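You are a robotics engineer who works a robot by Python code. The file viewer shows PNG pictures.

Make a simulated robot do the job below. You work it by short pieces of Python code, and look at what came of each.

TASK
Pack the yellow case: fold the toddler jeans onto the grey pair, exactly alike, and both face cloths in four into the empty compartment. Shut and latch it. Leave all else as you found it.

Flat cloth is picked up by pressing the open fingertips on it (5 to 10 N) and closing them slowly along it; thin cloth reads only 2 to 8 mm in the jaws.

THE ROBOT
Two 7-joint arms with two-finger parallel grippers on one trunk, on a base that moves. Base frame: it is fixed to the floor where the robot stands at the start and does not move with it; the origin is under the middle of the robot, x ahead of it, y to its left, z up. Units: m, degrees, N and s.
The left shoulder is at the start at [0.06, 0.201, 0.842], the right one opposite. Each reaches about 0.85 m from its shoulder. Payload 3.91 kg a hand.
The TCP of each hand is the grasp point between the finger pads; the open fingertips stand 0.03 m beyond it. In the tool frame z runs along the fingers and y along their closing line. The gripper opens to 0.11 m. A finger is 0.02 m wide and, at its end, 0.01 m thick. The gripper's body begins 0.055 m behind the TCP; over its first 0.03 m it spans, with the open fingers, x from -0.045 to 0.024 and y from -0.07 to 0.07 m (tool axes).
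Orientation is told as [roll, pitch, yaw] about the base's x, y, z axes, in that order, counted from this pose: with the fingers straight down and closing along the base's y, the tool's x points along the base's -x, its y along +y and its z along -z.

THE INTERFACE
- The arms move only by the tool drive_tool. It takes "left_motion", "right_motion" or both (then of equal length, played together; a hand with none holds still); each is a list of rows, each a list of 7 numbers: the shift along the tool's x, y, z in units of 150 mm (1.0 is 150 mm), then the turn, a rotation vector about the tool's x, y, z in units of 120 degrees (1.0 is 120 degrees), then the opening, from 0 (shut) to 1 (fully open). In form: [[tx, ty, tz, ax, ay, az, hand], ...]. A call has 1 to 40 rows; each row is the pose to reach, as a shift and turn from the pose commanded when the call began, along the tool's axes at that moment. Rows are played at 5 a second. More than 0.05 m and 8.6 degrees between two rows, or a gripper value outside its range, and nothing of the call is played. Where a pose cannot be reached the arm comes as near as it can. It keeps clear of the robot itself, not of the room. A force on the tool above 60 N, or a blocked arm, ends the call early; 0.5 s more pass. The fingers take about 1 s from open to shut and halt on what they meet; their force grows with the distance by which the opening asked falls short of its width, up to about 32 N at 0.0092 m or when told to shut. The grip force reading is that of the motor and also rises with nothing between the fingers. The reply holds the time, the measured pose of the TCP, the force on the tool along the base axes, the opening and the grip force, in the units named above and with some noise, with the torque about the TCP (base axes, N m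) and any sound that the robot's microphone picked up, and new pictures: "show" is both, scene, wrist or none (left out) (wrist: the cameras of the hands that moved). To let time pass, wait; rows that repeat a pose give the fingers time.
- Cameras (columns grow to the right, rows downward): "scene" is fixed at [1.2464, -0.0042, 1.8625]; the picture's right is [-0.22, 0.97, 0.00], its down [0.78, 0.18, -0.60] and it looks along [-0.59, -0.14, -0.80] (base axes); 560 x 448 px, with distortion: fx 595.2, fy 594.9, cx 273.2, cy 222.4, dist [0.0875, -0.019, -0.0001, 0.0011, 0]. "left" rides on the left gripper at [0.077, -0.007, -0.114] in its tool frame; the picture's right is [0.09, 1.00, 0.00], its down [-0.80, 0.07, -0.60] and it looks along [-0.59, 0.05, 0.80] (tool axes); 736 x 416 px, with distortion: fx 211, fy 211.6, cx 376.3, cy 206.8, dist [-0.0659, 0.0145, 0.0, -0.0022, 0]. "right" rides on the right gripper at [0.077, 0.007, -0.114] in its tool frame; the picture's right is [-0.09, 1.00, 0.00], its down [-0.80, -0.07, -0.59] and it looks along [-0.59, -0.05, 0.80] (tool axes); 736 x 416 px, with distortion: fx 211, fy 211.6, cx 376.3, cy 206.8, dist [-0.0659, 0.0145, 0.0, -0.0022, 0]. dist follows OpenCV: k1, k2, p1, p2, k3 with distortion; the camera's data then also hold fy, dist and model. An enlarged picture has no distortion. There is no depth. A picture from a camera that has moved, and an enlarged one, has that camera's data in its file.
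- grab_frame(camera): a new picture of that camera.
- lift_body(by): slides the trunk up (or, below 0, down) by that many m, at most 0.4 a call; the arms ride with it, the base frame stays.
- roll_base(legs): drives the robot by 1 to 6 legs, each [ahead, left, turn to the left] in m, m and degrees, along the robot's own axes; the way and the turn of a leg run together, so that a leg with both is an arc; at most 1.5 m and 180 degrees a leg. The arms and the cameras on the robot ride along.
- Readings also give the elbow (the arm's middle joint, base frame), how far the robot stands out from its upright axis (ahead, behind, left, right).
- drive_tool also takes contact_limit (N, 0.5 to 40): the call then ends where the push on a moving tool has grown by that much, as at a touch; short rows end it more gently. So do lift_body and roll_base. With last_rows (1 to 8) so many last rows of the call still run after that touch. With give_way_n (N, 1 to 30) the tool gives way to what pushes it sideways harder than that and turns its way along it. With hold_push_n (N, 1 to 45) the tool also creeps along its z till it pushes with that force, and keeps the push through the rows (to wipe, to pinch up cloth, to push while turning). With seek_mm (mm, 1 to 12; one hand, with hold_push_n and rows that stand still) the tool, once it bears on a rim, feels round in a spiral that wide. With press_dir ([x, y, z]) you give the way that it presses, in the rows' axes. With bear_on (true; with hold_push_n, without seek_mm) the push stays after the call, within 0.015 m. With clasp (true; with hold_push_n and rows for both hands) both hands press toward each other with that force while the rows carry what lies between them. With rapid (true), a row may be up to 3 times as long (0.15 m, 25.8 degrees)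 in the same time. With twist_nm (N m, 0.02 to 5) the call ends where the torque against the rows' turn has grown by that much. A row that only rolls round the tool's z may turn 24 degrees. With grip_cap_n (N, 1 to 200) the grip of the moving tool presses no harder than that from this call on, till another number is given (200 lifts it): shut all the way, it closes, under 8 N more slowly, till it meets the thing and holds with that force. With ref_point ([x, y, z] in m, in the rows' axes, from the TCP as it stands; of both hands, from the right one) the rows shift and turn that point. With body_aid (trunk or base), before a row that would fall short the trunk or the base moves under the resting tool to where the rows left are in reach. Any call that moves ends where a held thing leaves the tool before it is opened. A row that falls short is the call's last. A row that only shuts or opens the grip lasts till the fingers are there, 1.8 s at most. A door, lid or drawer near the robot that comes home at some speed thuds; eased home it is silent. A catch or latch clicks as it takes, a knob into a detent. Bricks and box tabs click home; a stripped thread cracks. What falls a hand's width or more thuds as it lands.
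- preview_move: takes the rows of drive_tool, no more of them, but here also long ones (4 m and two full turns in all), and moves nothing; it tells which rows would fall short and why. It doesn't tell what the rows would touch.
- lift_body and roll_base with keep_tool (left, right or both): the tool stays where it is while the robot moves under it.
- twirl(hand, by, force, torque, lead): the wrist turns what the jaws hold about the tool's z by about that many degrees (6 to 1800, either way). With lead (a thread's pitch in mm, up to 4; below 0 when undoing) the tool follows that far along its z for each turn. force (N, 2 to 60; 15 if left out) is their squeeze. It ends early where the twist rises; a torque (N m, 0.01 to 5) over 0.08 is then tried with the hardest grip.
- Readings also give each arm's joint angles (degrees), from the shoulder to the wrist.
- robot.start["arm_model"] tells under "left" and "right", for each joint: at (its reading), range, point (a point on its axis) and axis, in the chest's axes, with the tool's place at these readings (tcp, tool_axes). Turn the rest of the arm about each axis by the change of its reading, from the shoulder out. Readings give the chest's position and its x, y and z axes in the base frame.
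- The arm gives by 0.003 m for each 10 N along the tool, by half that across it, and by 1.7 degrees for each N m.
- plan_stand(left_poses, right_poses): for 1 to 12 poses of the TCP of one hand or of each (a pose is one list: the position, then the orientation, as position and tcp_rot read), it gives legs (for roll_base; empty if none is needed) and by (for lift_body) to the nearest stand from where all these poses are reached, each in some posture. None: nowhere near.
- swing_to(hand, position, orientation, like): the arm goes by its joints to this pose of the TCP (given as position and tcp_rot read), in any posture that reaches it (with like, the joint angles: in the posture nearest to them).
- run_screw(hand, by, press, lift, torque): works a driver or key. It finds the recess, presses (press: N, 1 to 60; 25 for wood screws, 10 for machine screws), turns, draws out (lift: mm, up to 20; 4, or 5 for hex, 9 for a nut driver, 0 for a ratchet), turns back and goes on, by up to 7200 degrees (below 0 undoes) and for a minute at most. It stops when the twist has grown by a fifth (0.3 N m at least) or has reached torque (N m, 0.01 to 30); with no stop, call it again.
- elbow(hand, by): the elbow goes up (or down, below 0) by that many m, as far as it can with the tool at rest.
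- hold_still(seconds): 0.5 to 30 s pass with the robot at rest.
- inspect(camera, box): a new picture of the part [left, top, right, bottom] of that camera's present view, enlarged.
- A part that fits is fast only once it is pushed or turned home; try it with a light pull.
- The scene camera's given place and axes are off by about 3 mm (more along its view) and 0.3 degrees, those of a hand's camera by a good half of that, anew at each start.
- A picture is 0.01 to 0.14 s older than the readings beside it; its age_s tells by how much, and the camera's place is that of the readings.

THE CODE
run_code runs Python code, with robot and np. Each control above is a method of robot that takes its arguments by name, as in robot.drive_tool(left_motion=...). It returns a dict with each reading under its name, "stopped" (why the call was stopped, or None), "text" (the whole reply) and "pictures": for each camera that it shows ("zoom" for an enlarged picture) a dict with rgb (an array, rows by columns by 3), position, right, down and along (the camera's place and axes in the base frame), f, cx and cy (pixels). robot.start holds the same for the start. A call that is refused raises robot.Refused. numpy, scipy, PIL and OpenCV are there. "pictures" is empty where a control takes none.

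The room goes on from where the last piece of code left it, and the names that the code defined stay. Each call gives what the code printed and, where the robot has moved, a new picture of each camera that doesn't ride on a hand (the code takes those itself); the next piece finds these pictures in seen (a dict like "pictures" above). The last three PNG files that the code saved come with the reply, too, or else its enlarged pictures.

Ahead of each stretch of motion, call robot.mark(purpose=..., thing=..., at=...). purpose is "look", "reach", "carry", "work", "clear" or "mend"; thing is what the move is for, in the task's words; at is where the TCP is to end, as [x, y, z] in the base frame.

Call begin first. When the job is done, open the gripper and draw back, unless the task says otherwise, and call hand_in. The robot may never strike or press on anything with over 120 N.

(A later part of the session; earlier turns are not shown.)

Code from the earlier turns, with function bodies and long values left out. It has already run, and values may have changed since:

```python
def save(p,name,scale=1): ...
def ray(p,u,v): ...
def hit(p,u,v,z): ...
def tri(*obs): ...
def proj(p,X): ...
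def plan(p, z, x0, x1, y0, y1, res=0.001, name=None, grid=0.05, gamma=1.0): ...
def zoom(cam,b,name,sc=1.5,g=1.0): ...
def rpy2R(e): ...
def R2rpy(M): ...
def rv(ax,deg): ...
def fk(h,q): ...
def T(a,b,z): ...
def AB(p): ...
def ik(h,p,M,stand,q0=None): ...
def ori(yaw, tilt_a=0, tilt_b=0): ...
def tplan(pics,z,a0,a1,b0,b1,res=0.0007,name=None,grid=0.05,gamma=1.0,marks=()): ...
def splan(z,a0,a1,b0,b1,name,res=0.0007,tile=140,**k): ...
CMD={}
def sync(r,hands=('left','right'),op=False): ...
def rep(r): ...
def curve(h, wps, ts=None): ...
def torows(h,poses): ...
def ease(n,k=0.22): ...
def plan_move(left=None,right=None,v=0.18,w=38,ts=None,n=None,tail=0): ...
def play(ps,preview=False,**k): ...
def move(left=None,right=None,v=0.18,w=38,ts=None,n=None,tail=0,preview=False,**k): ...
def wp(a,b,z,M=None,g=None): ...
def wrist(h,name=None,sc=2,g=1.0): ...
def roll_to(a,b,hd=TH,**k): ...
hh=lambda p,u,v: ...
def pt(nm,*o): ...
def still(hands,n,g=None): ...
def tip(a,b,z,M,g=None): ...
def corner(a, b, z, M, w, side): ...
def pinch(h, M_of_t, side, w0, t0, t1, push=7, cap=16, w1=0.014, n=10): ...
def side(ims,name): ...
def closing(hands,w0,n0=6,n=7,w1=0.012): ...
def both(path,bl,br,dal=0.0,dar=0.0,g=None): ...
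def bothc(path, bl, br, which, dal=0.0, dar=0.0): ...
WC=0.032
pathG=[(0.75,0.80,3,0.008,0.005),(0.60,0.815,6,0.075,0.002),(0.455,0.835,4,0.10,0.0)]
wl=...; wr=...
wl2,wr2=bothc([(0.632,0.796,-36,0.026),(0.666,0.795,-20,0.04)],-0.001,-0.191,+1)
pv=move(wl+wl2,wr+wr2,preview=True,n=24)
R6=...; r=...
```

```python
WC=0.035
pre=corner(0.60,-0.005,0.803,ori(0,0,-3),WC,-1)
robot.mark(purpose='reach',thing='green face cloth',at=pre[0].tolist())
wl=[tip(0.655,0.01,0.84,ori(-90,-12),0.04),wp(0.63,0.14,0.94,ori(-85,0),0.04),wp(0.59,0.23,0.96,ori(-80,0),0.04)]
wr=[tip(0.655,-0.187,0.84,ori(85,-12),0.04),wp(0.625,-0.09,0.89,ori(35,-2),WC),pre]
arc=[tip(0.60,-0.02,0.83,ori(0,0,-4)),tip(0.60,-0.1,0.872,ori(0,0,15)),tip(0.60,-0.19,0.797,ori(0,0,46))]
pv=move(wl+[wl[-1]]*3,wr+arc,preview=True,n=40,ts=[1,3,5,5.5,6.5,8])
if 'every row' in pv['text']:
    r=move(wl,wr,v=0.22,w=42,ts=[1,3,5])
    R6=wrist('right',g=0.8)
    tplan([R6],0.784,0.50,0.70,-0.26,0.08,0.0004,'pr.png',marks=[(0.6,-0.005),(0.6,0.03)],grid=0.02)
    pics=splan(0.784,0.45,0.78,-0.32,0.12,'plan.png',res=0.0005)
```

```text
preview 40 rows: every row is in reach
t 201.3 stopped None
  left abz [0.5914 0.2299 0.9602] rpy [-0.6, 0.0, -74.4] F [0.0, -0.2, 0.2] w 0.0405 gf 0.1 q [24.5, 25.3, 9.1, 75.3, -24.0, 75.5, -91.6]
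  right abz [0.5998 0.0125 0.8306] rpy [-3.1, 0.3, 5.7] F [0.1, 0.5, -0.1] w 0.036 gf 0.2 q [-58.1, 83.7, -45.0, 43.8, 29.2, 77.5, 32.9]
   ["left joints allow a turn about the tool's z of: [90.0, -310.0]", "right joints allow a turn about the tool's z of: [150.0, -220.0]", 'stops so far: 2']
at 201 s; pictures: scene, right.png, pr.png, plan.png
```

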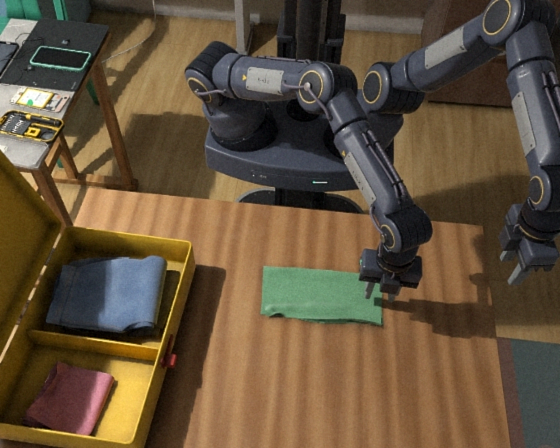

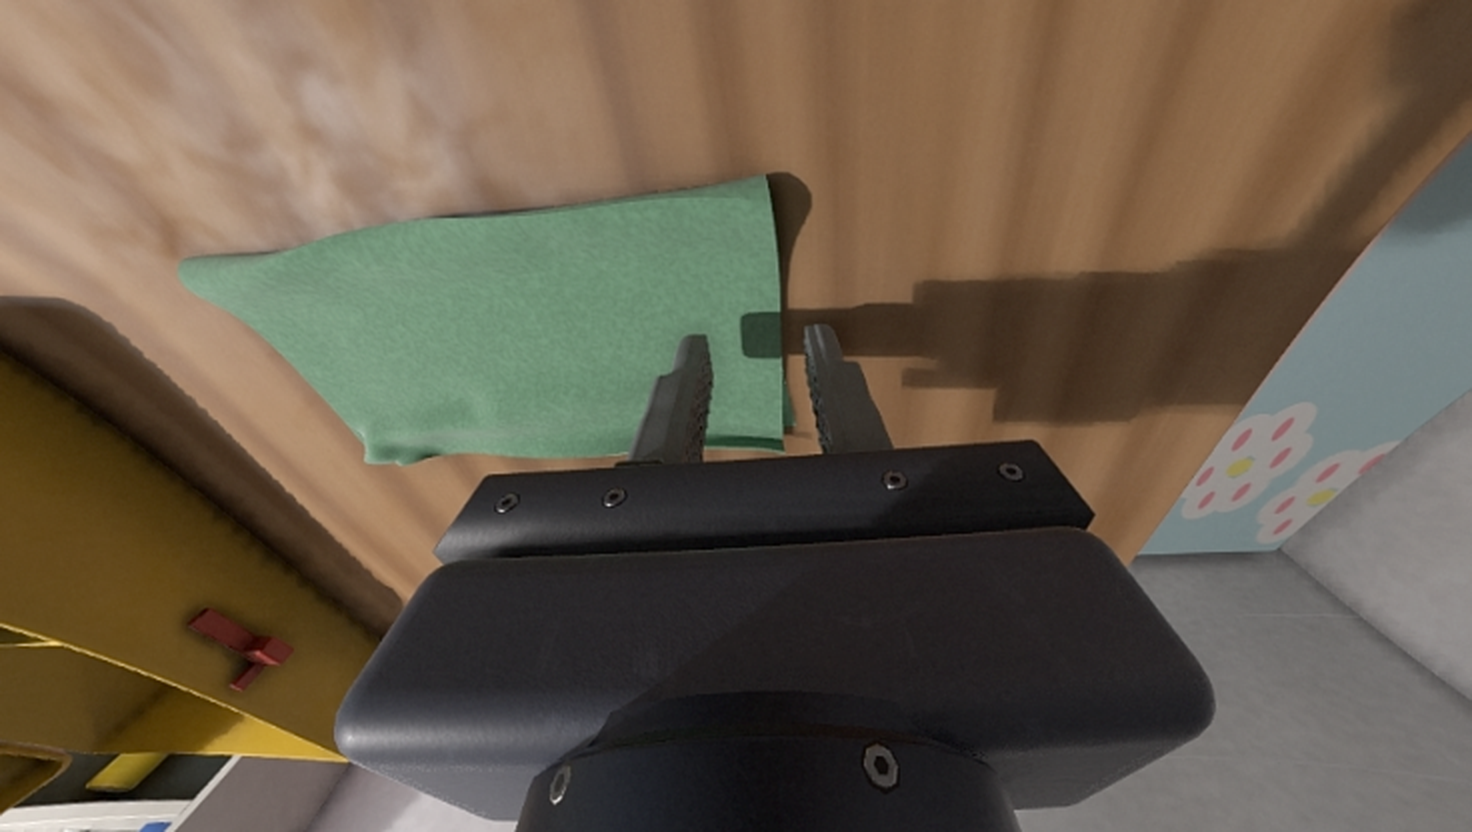

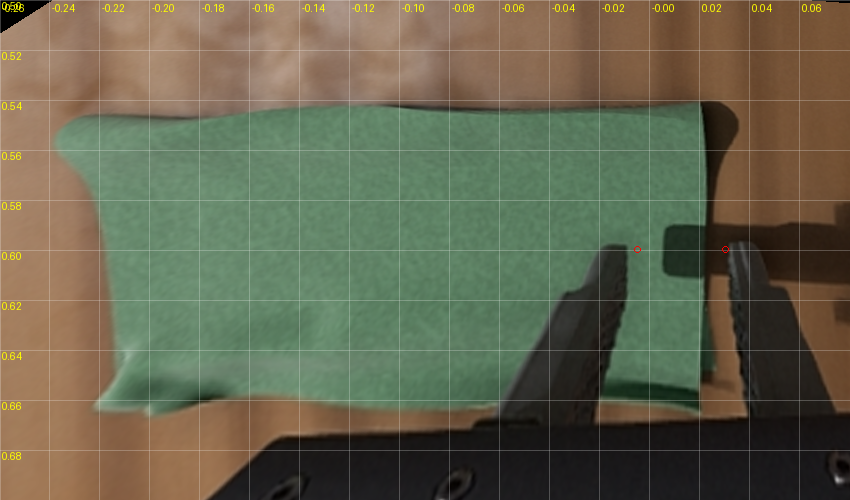

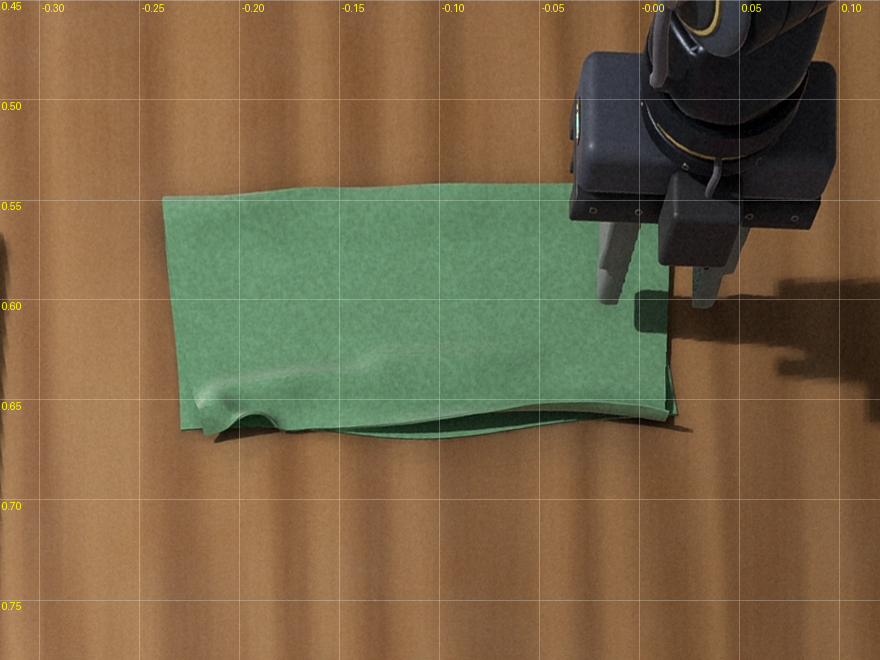

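```python
move(right=[corner(0.60,-0.0055,0.789,ori(0,0,-3),WC,-1)],v=0.06)
r=play(still(['right'],7),hold_push_n=6)
if r['right_ft_force'][2]>3.5:
    rows=pinch('right',lambda t:ori(0,0,-t),-1,WC,2.8,None,w1=0.012,n=7)
    r=play({'right':rows},hold_push_n=6,grip_cap_n=14)
    R6=wrist('right','r_a.png',g=0.8)
    if r['right_gripper_width']>0.004:
        CMD['right']=(CMD['right'][0]-np.array([0,0,0.0015]),CMD['right'][1],0.0)
        d=-0.187
        arc=[tip(0.60,0.172+d,0.825,ori(0,0,-5)),tip(0.601,0.135+d,0.86,ori(0,0,5)),tip(0.602,0.089+d,0.871,ori(0,0,18)),tip(0.603,0.038+d,0.853,ori(0,0,33)),tip(0.604,0.005+d,0.82,ori(0,0,43)),tip(0.604,-0.005+d,0.80,ori(0,0,46))]
        robot.mark(purpose='work',thing='green face cloth',at=arc[-1][0].tolist())
        r=move(right=arc,v=0.14,w=28)
        R6=wrist('right',g=0.8)
        pics=splan(0.786,0.48,0.72,-0.30,0.0,'plan.png',res=0.0004,gamma=0.7)
```

```text
t 202.0 stopped None
  left abz [0.5914 0.23   0.9601] rpy [-0.6, 0.0, -74.4] F [-0.2, -0.2, 0.0] w 0.0405 gf 0.0 q [24.5, 25.3, 9.1, 75.3, -24.1, 75.5, -91.6]
  right abz [0.5998 0.0118 0.8166] rpy [-3.1, 0.3, 5.8] F [0.1, -0.2, 0.2] w 0.036 gf 0.0 q [-58.3, 85.1, -46.1, 44.5, 31.0, 76.2, 32.1]
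   ["right joints allow a turn about the tool's z of: [150.0, -220.0]", 'stops so far: 2']
t 203.6 stopped None
  left abz [0.5914 0.2298 0.9601] rpy [-0.6, 0.0, -74.4] F [0.0, -0.1, 0.0] w 0.0405 gf 0.1 q [24.5, 25.4, 9.1, 75.3, -24.1, 75.5, -91.6]
  right abz [0.6    0.0116 0.8114] rpy [-2.8, 0.1, 5.8] F [1.6, -0.7, 5.8] w 0.0357 gf 0.1 q [-58.3, 85.3, -45.8, 45.1, 31.0, 75.0, 31.9]
   ["right joints allow a turn about the tool's z of: [150.0, -220.0]", 'stops so far: 2']
t 206.8 stopped None
  left abz [0.5912 0.23   0.9603] rpy [-0.6, 0.0, -74.4] F [-0.3, -0.3, 0.1] w 0.0405 gf 0.1 q [24.5, 25.4, 9.1, 75.2, -24.1, 75.5, -91.6]
  right abz [0.5996 0.0022 0.8119] rpy [-6.1, 0.0, 5.8] F [-0.3, -0.6, 6.6] w 0.0031 gf 14.5 q [-58.5, 85.8, -46.7, 44.6, 29.2, 77.1, 32.5]
   ["right joints allow a turn about the tool's z of: [150.0, -220.0]", 'stops so far: 2']
at 207 s; pictures: scene, r_a.png
```

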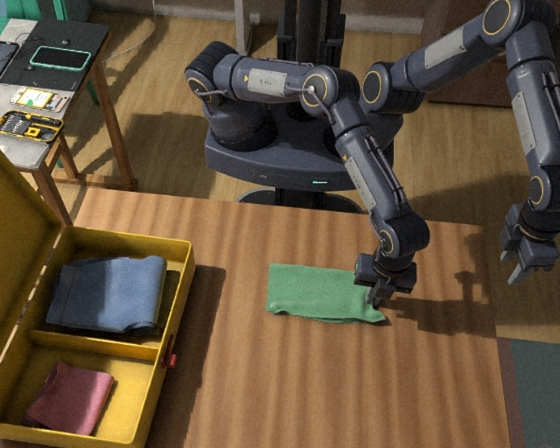

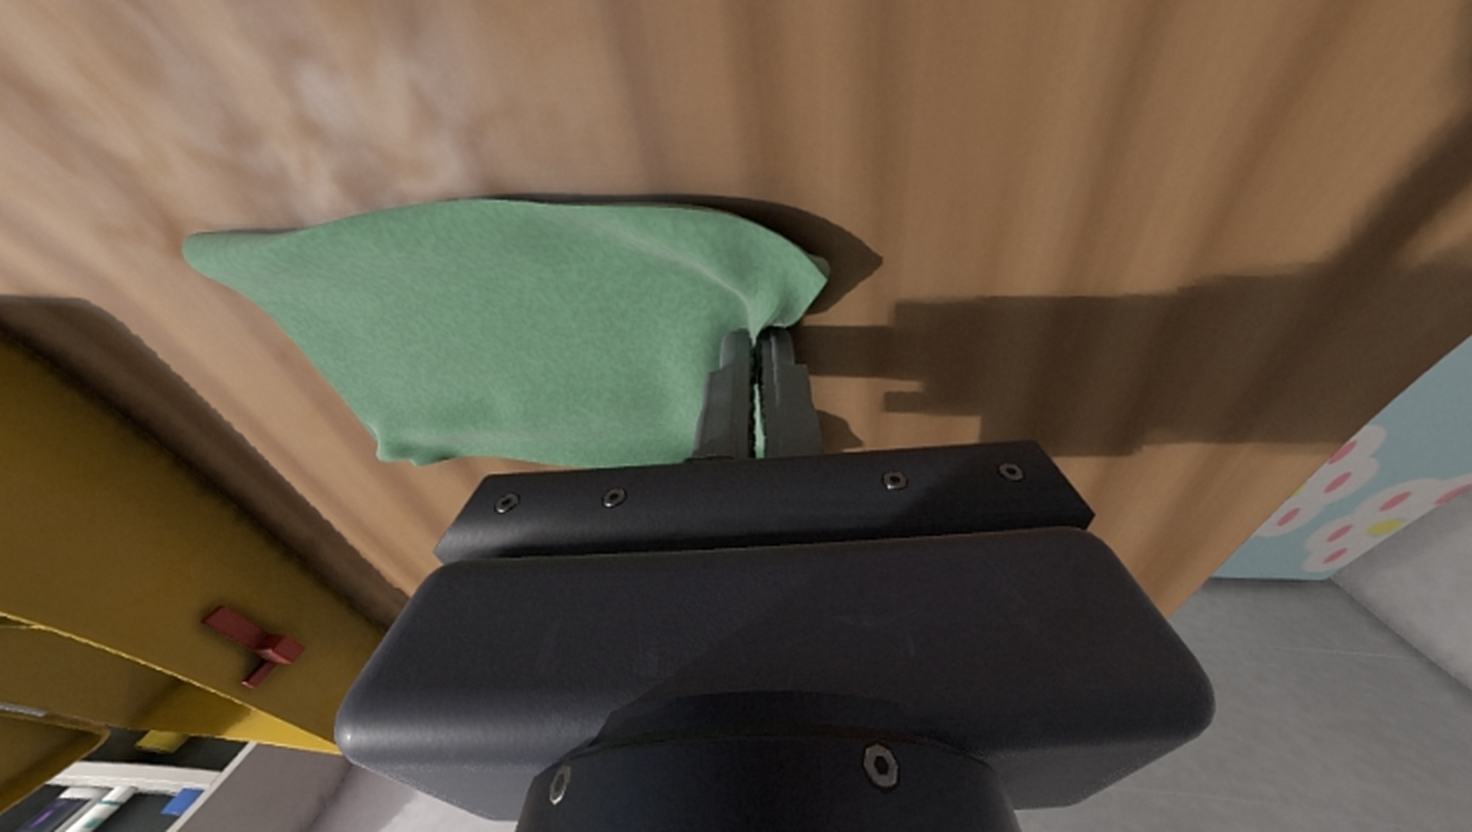

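```python
zoom('scene',[335,265,415,329],'sz',1.8,0.7)
zoom('right',[320,90,460,235],'rz',1.5,0.7)
pics=splan(0.784,0.48,0.72,-0.27,0.08,'plan.png',res=0.0004,gamma=0.7)
```

```text
at 207 s; pictures: sz.png, rz.png, plan.png
```

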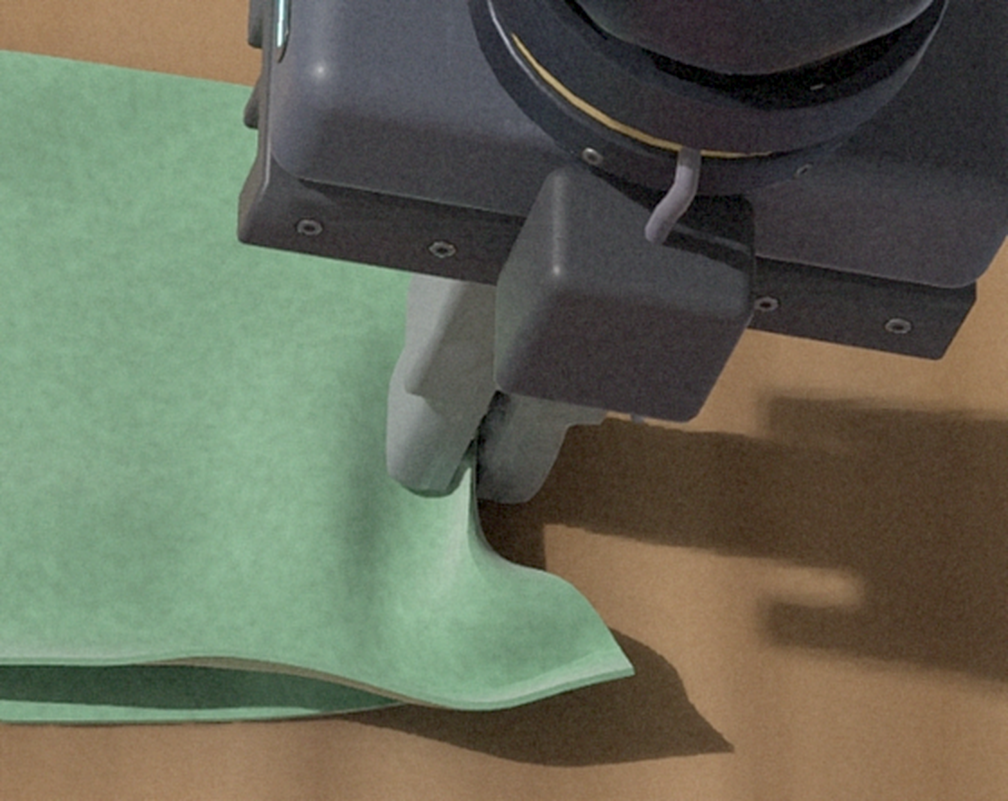

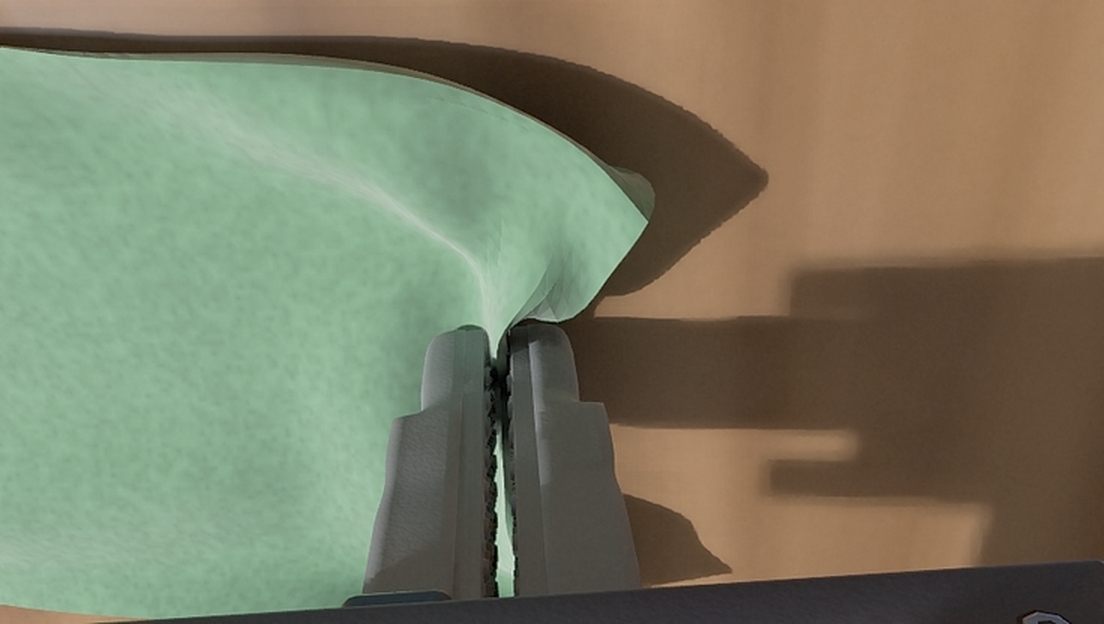

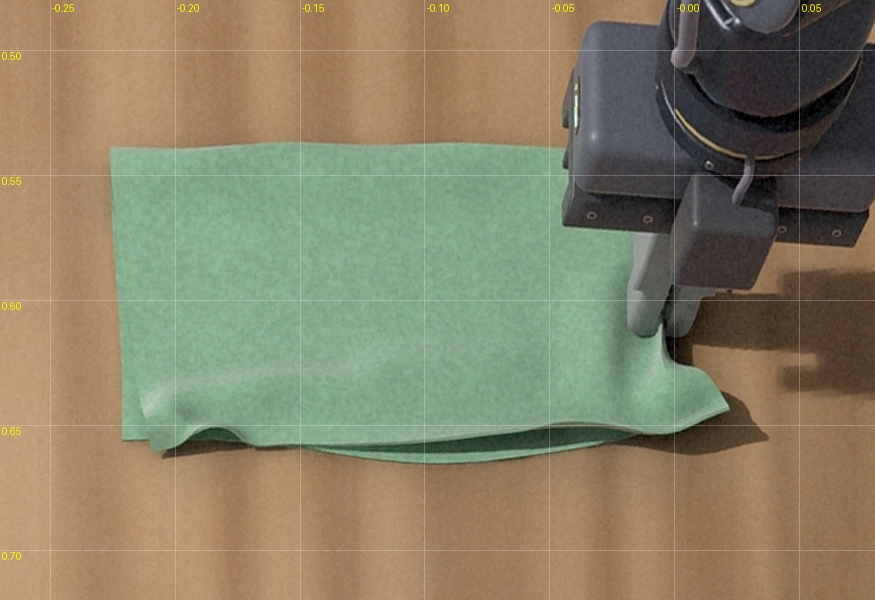

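```python
CMD['right']=(CMD['right'][0]-np.array([0,0,0.0015]),CMD['right'][1],0.0)
arc=[tip(0.60,-0.014,0.825,ori(0,0,-5)),tip(0.60,-0.05,0.858,ori(0,0,5)),tip(0.599,-0.094,0.868,ori(0,0,18)),tip(0.598,-0.143,0.852,ori(0,0,33)),tip(0.597,-0.175,0.82,ori(0,0,43)),tip(0.597,-0.185,0.80,ori(0,0,46))]
robot.mark(purpose='work',thing='green face cloth',at=arc[-1][0].tolist())
r=move(right=arc,v=0.14,w=28)
R6=wrist('right',g=0.8)
pics=splan(0.786,0.48,0.72,-0.30,0.0,'plan.png',res=0.0004,gamma=0.7)
```

```text
t 210.1 stopped None
  left abz [0.5914 0.2297 0.9602] rpy [-0.6, 0.0, -74.4] F [-0.3, -0.4, 0.3] w 0.0405 gf 0.0 q [24.6, 25.4, 9.1, 75.3, -24.0, 75.4, -91.7]
  right abz [ 0.5979 -0.2074  0.8196] rpy [46.0, 0.3, 6.2] F [2.8, 1.2, 0.2] w 0.0027 gf 12.6 q [-20.7, 51.0, -23.8, 96.6, 61.5, 52.5, -41.4]
   ["right joints allow a turn about the tool's z of: [220.0, -220.0]", 'stops so far: 2']
at 210 s; pictures: scene, right.png, plan.png
```

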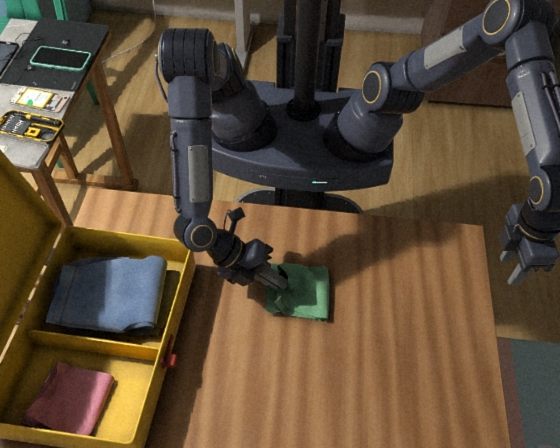

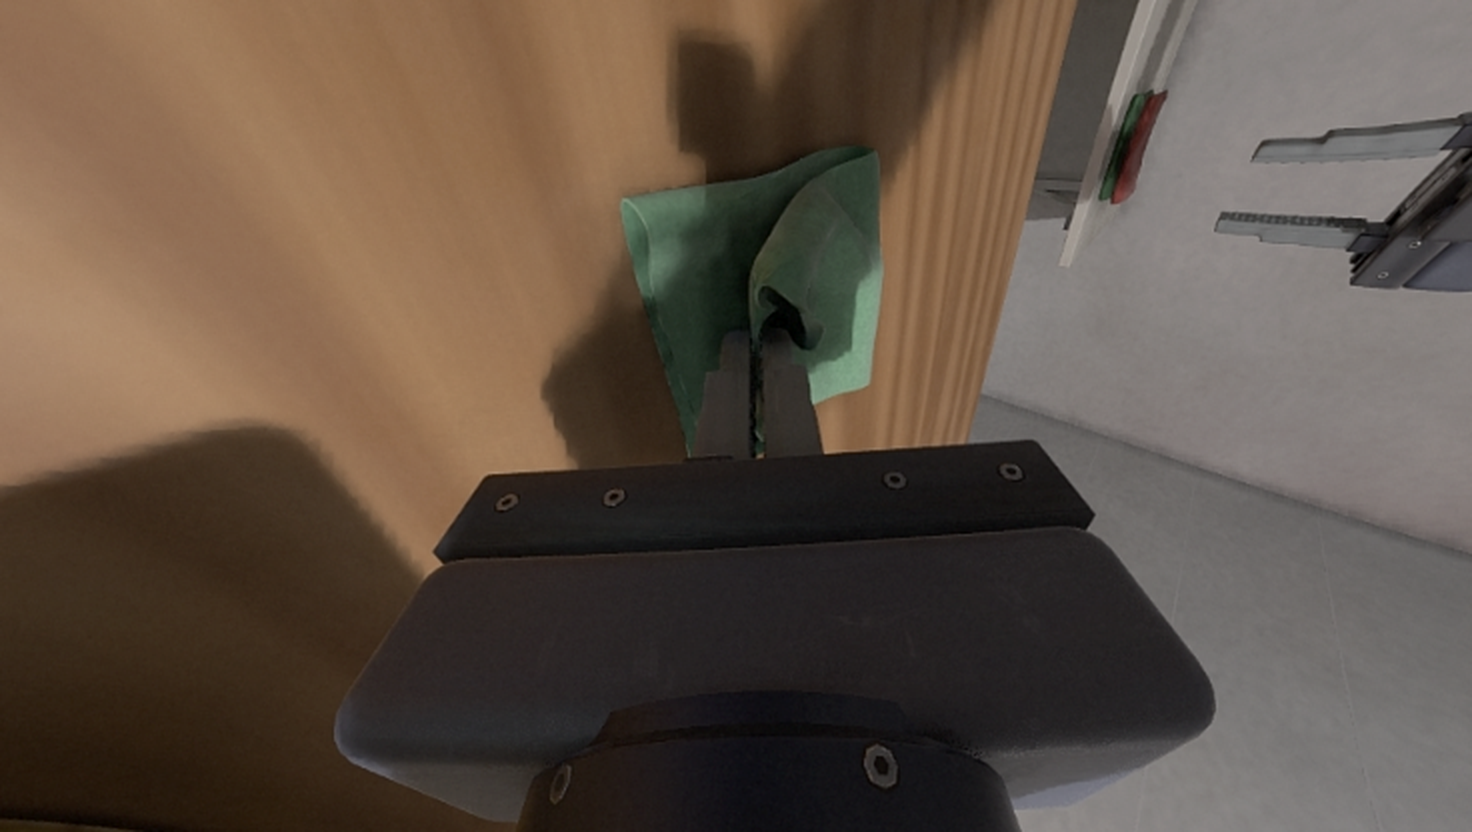

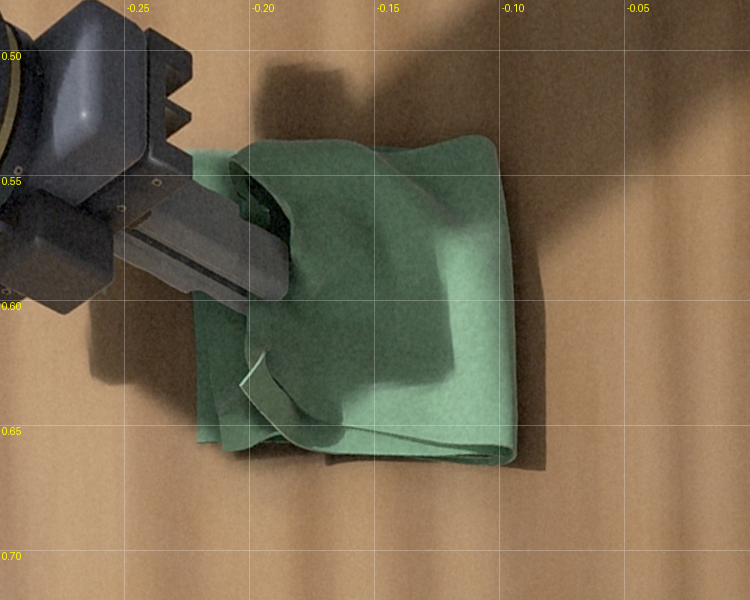

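```python
robot.mark(purpose='clear',thing='green face cloth',at=T(0.597,-0.215,0.83).tolist())
wr=[corner(0.597,-0.189,0.801,ori(0,0,46),0.03,-1),corner(0.597,-0.225,0.799,ori(0,0,22),0.045,-1)]
r=move(right=wr,n=11,ts=[1,2])
R6=wrist('right',g=0.7)
zoom('scene',[240,245,350,335],'sz',1.5,0.7)
tplan([R6],0.783,0.50,0.70,-0.26,-0.06,0.0003,'pr.png',grid=0.02,gamma=0.7)
```

```text
t 212.7 stopped None
  left abz [0.5913 0.23   0.9601] rpy [-0.6, 0.0, -74.4] F [-0.1, -0.5, 0.2] w 0.0405 gf 0.0 q [24.6, 25.4, 9.1, 75.3, -24.0, 75.5, -91.7]
  right abz [ 0.5976 -0.2159  0.8339] rpy [22.3, 0.2, 6.0] F [1.9, 0.9, 0.2] w 0.0445 gf 0.0 q [-40.3, 51.7, -39.2, 94.0, 43.7, 50.2, -17.5]
   ["right joints allow a turn about the tool's z of: [200.0, -230.0]", 'stops so far: 2']
at 213 s; pictures: scene, right.png, sz.png, pr.png
```

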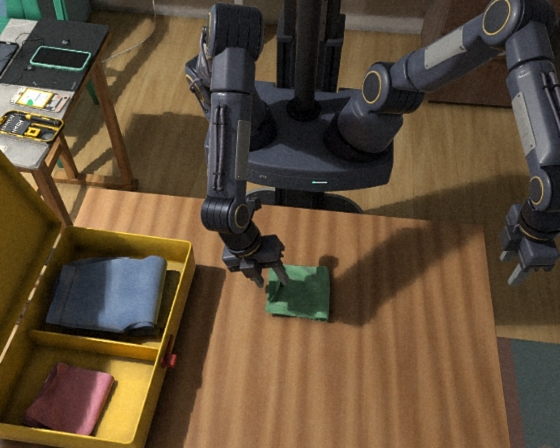

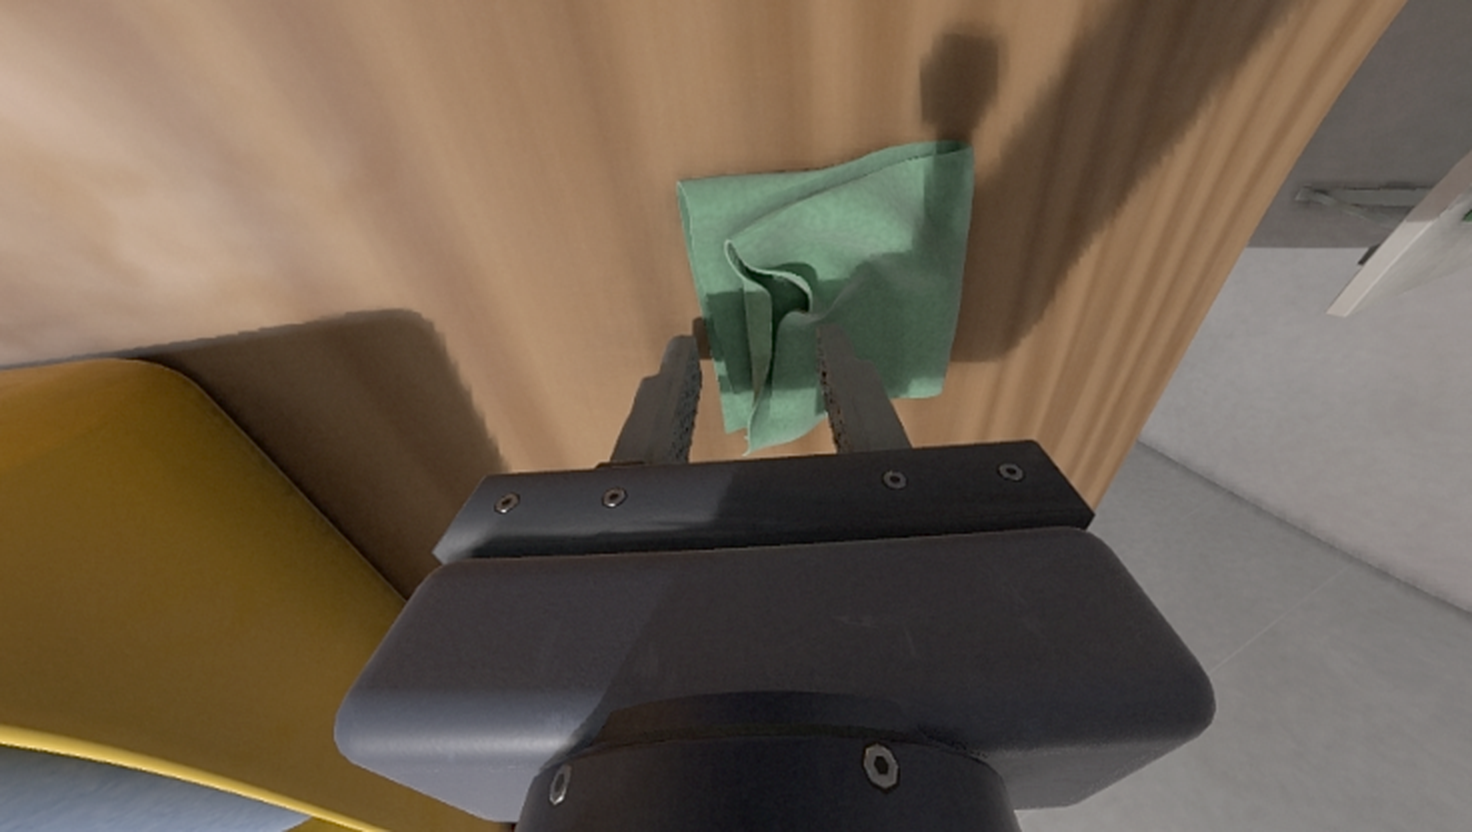

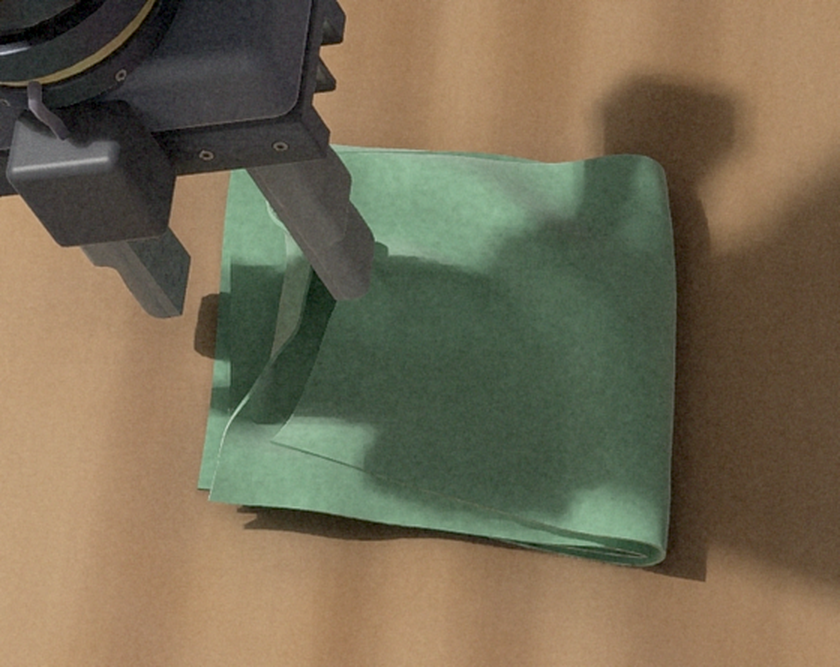

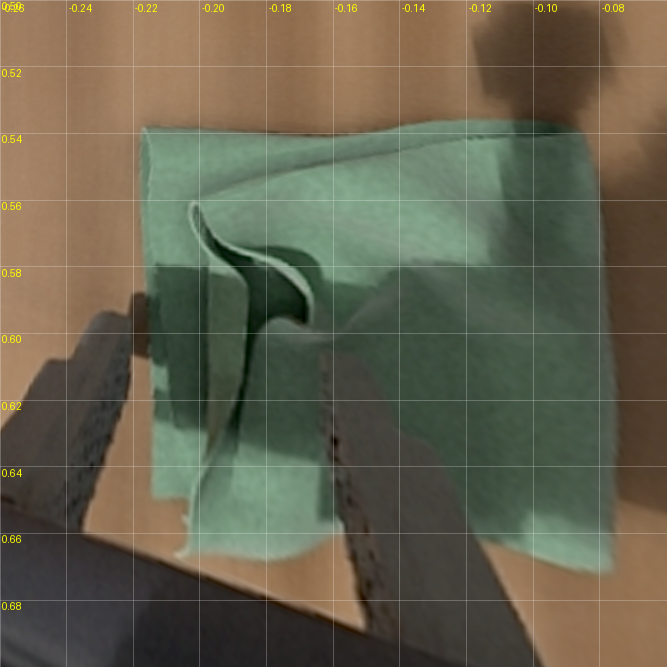

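```python
G1=zoom('scene',[260,258,336,326],'sz',2,0.75)
G2=zoom('right',[325,60,495,235],'rz',1.8,0.7)
tplan([G1],0.79,0.52,0.68,-0.25,-0.07,0.0002,'plan.png',grid=0.02,gamma=0.75)
```

```text
at 213 s; pictures: sz.png, rz.png, plan.png
```

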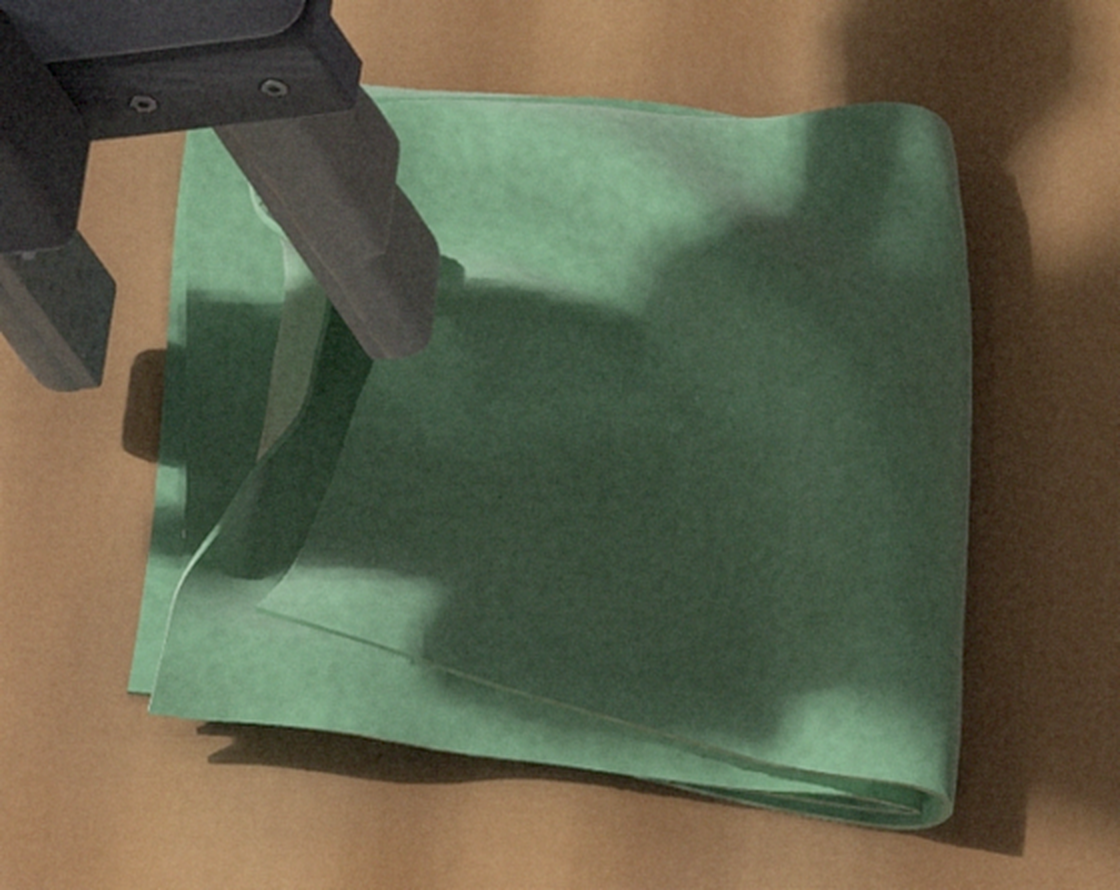

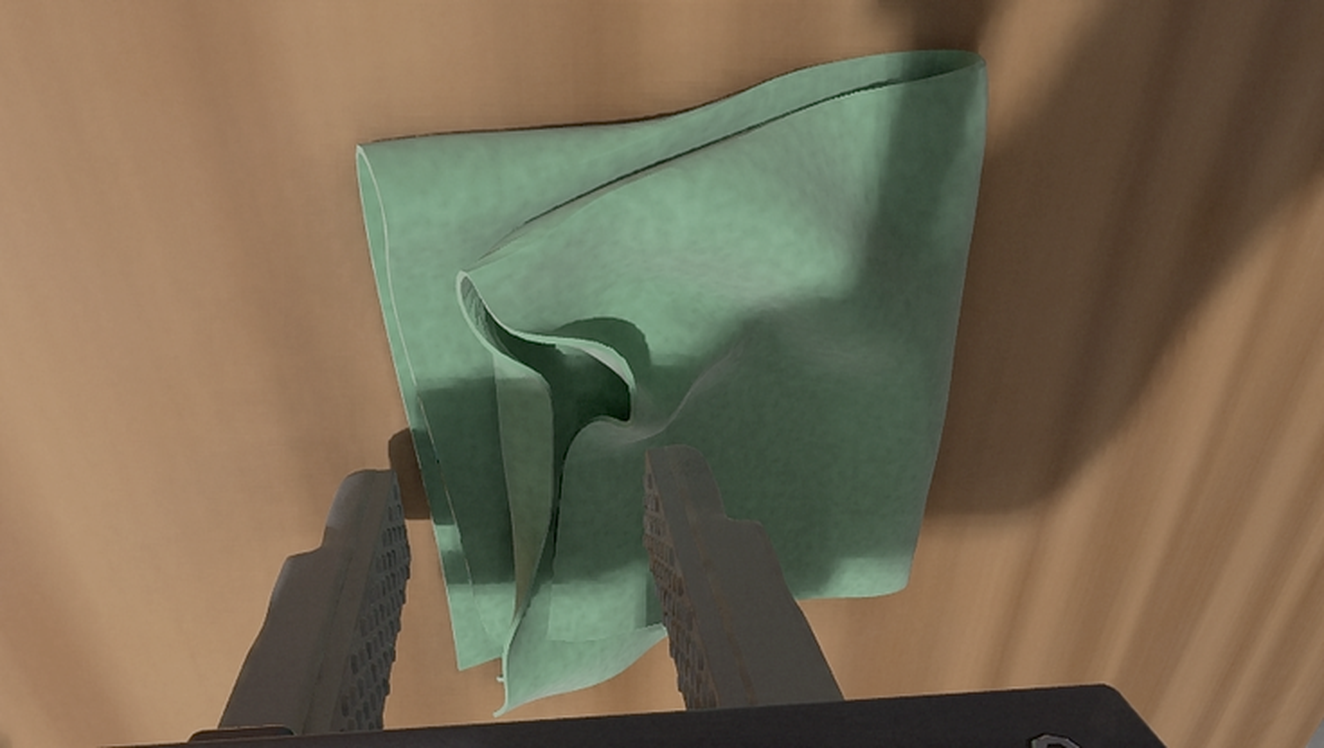

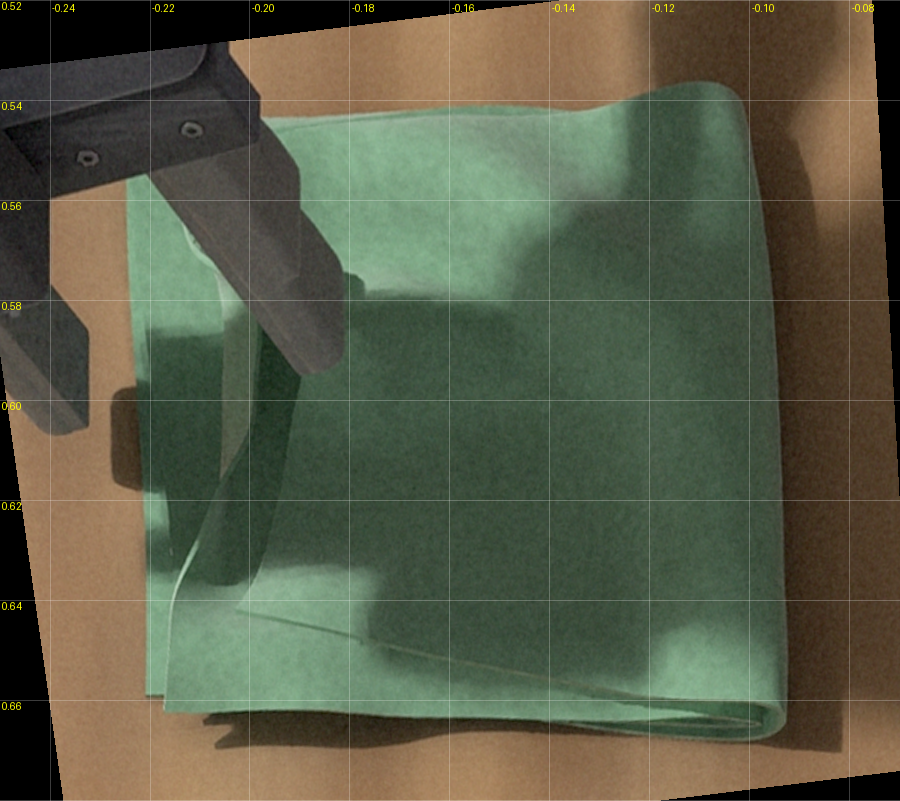

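```python
pt('cone peak',(G1,455/2,268/2),(G2,632/1.8,395/1.8))
pt('top far corner',(G1,262/2,606/2),(G2,548/1.8,640/1.8))
W0=0.056
g=corner(0.592,-0.166,0.794,ori(0,0,4.3),W0,1)
robot.mark(purpose='reach',thing='green face cloth',at=g[0].tolist())
move(right=[corner(0.594,-0.168,0.815,ori(0,0,12),W0,1),g],v=0.06,w=30)
R6=wrist('right','r_a.png',g=0.7)
G1=zoom('scene',[260,258,336,326],'sz',2,0.75)
```

```text
cone peak [ 0.5837 -0.1776  0.8019] [0.0006, 0.0006]
top far corner [ 0.6419 -0.1982  0.793 ] [0.0038, 0.0038]
t 214.0 stopped None
  left abz [0.5914 0.2297 0.9602] rpy [-0.6, 0.0, -74.4] F [-0.2, -0.5, 0.1] w 0.0405 gf 0.0 q [24.5, 25.4, 9.1, 75.3, -24.0, 75.5, -91.6]
  right abz [ 0.5926 -0.1973  0.8209] rpy [4.5, 0.2, 6.0] F [0.7, 0.6, 0.1] w 0.0558 gf 0.1 q [-53.0, 61.1, -47.4, 89.0, 33.3, 52.6, -0.3]
   ["right joints allow a turn about the tool's z of: [190.0, -230.0]", 'stops so far: 2']
at 214 s; pictures: scene, r_a.png, sz.png
```

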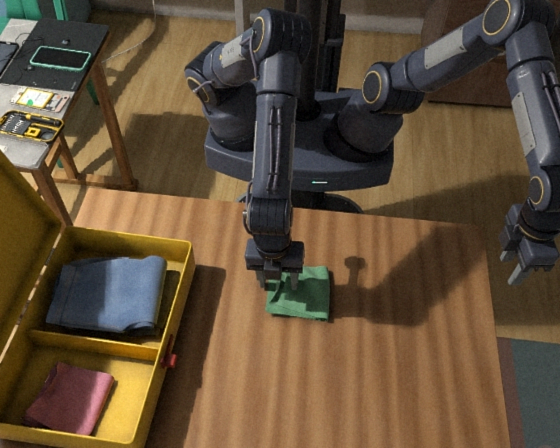

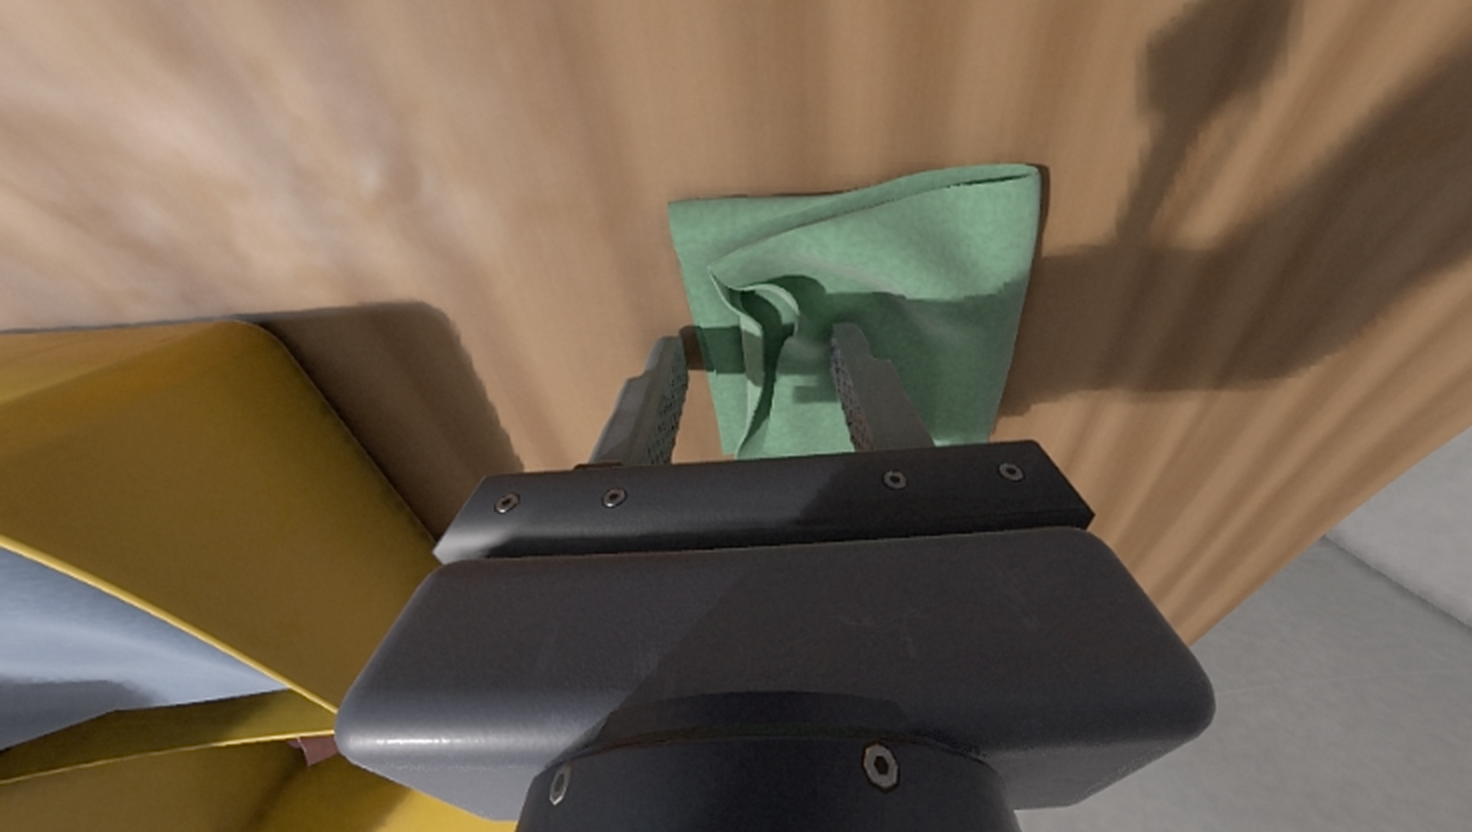

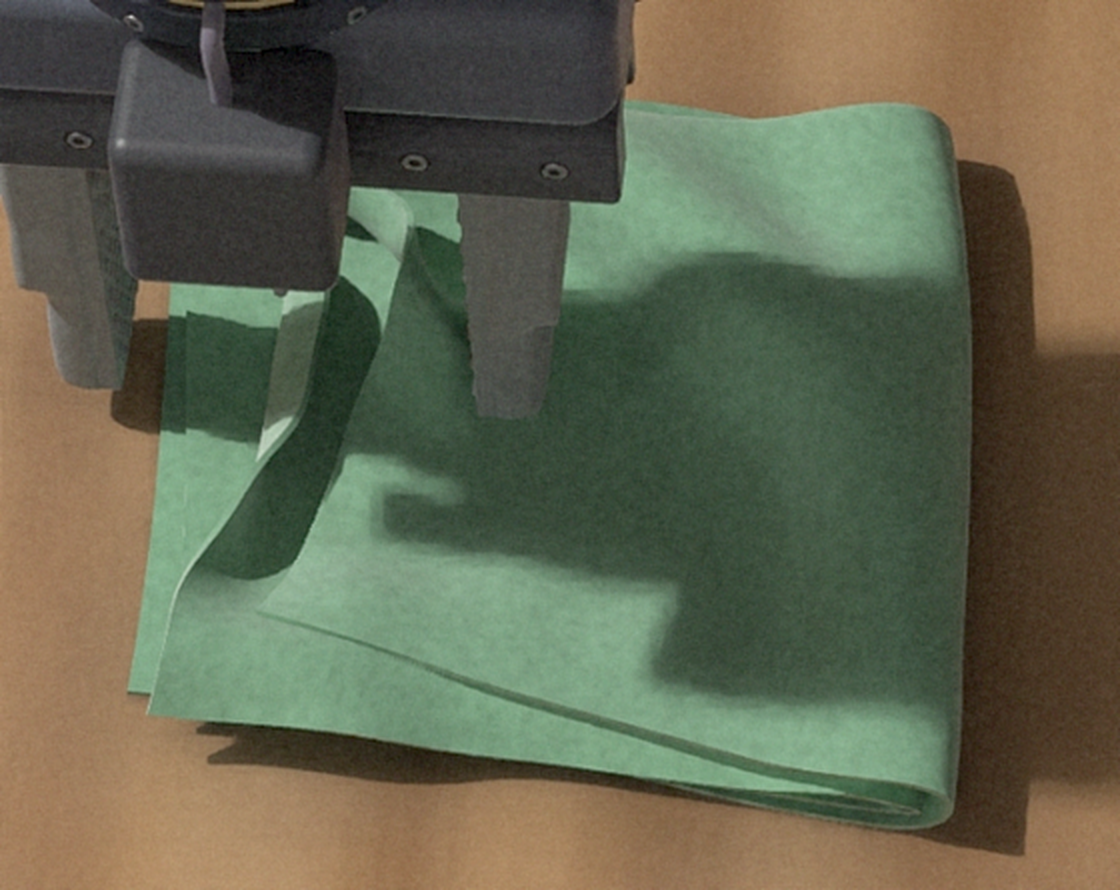

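```python
r=play(still(['right'],8),hold_push_n=6)
p,M,_=CMD['right'];print('inner corner',AB(p+0.03*M[:,2]+W0/2*M[:,1]),'outer',AB(p+0.03*M[:,2]-(W0/2+0.01)*M[:,1]),r['right_wrist_torque'])
if r['right_ft_force'][2]>3:
    rows=pinch('right',lambda t:ori(0,0,t),1,W0,3.5,None,w1=0.012,n=12)
    rows=[(p-np.array([0,0,0.0006]),M,g) for p,M,g in rows]
    r=play({'right':rows},hold_push_n=6,grip_cap_n=14)
R6=wrist('right',g=0.7)
G1=zoom('scene',[260,258,336,326],'sz',2,0.75)
```

```text
t 215.7 stopped None
  left abz [0.5913 0.2299 0.9601] rpy [-0.6, 0.0, -74.4] F [-0.1, -0.5, 0.1] w 0.0405 gf 0.2 q [24.5, 25.4, 9.1, 75.2, -24.0, 75.5, -91.6]
  right abz [ 0.5925 -0.1967  0.8126] rpy [4.1, 0.1, 5.9] F [0.3, -0.6, 5.1] w 0.0558 gf 0.1 q [-52.6, 62.1, -46.8, 89.0, 33.5, 51.6, -0.3]
   ["right joints allow a turn about the tool's z of: [190.0, -230.0]", 'stops so far: 2']
inner corner [ 0.5925 -0.1667  0.7847] outer [ 0.5925 -0.2325  0.78  ] [-0.29, 0.08, 0.0]
t 220.2 stopped None
  left abz [0.5912 0.23   0.9602] rpy [-0.6, 0.0, -74.4] F [0.3, -0.1, 0.0] w 0.0405 gf 0.1 q [24.5, 25.4, 9.1, 75.2, -24.0, 75.5, -91.6]
  right abz [ 0.5929 -0.1765  0.812 ] rpy [11.0, 0.1, 6.3] F [0.8, 0.7, 7.1] w 0.0058 gf 14.1 q [-49.5, 60.0, -42.1, 89.4, 37.2, 49.3, -3.6]
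   ["right joints allow a turn about the tool's z of: [190.0, -230.0]", 'stops so far: 2']
at 220 s; pictures: scene, right.png, sz.png
```

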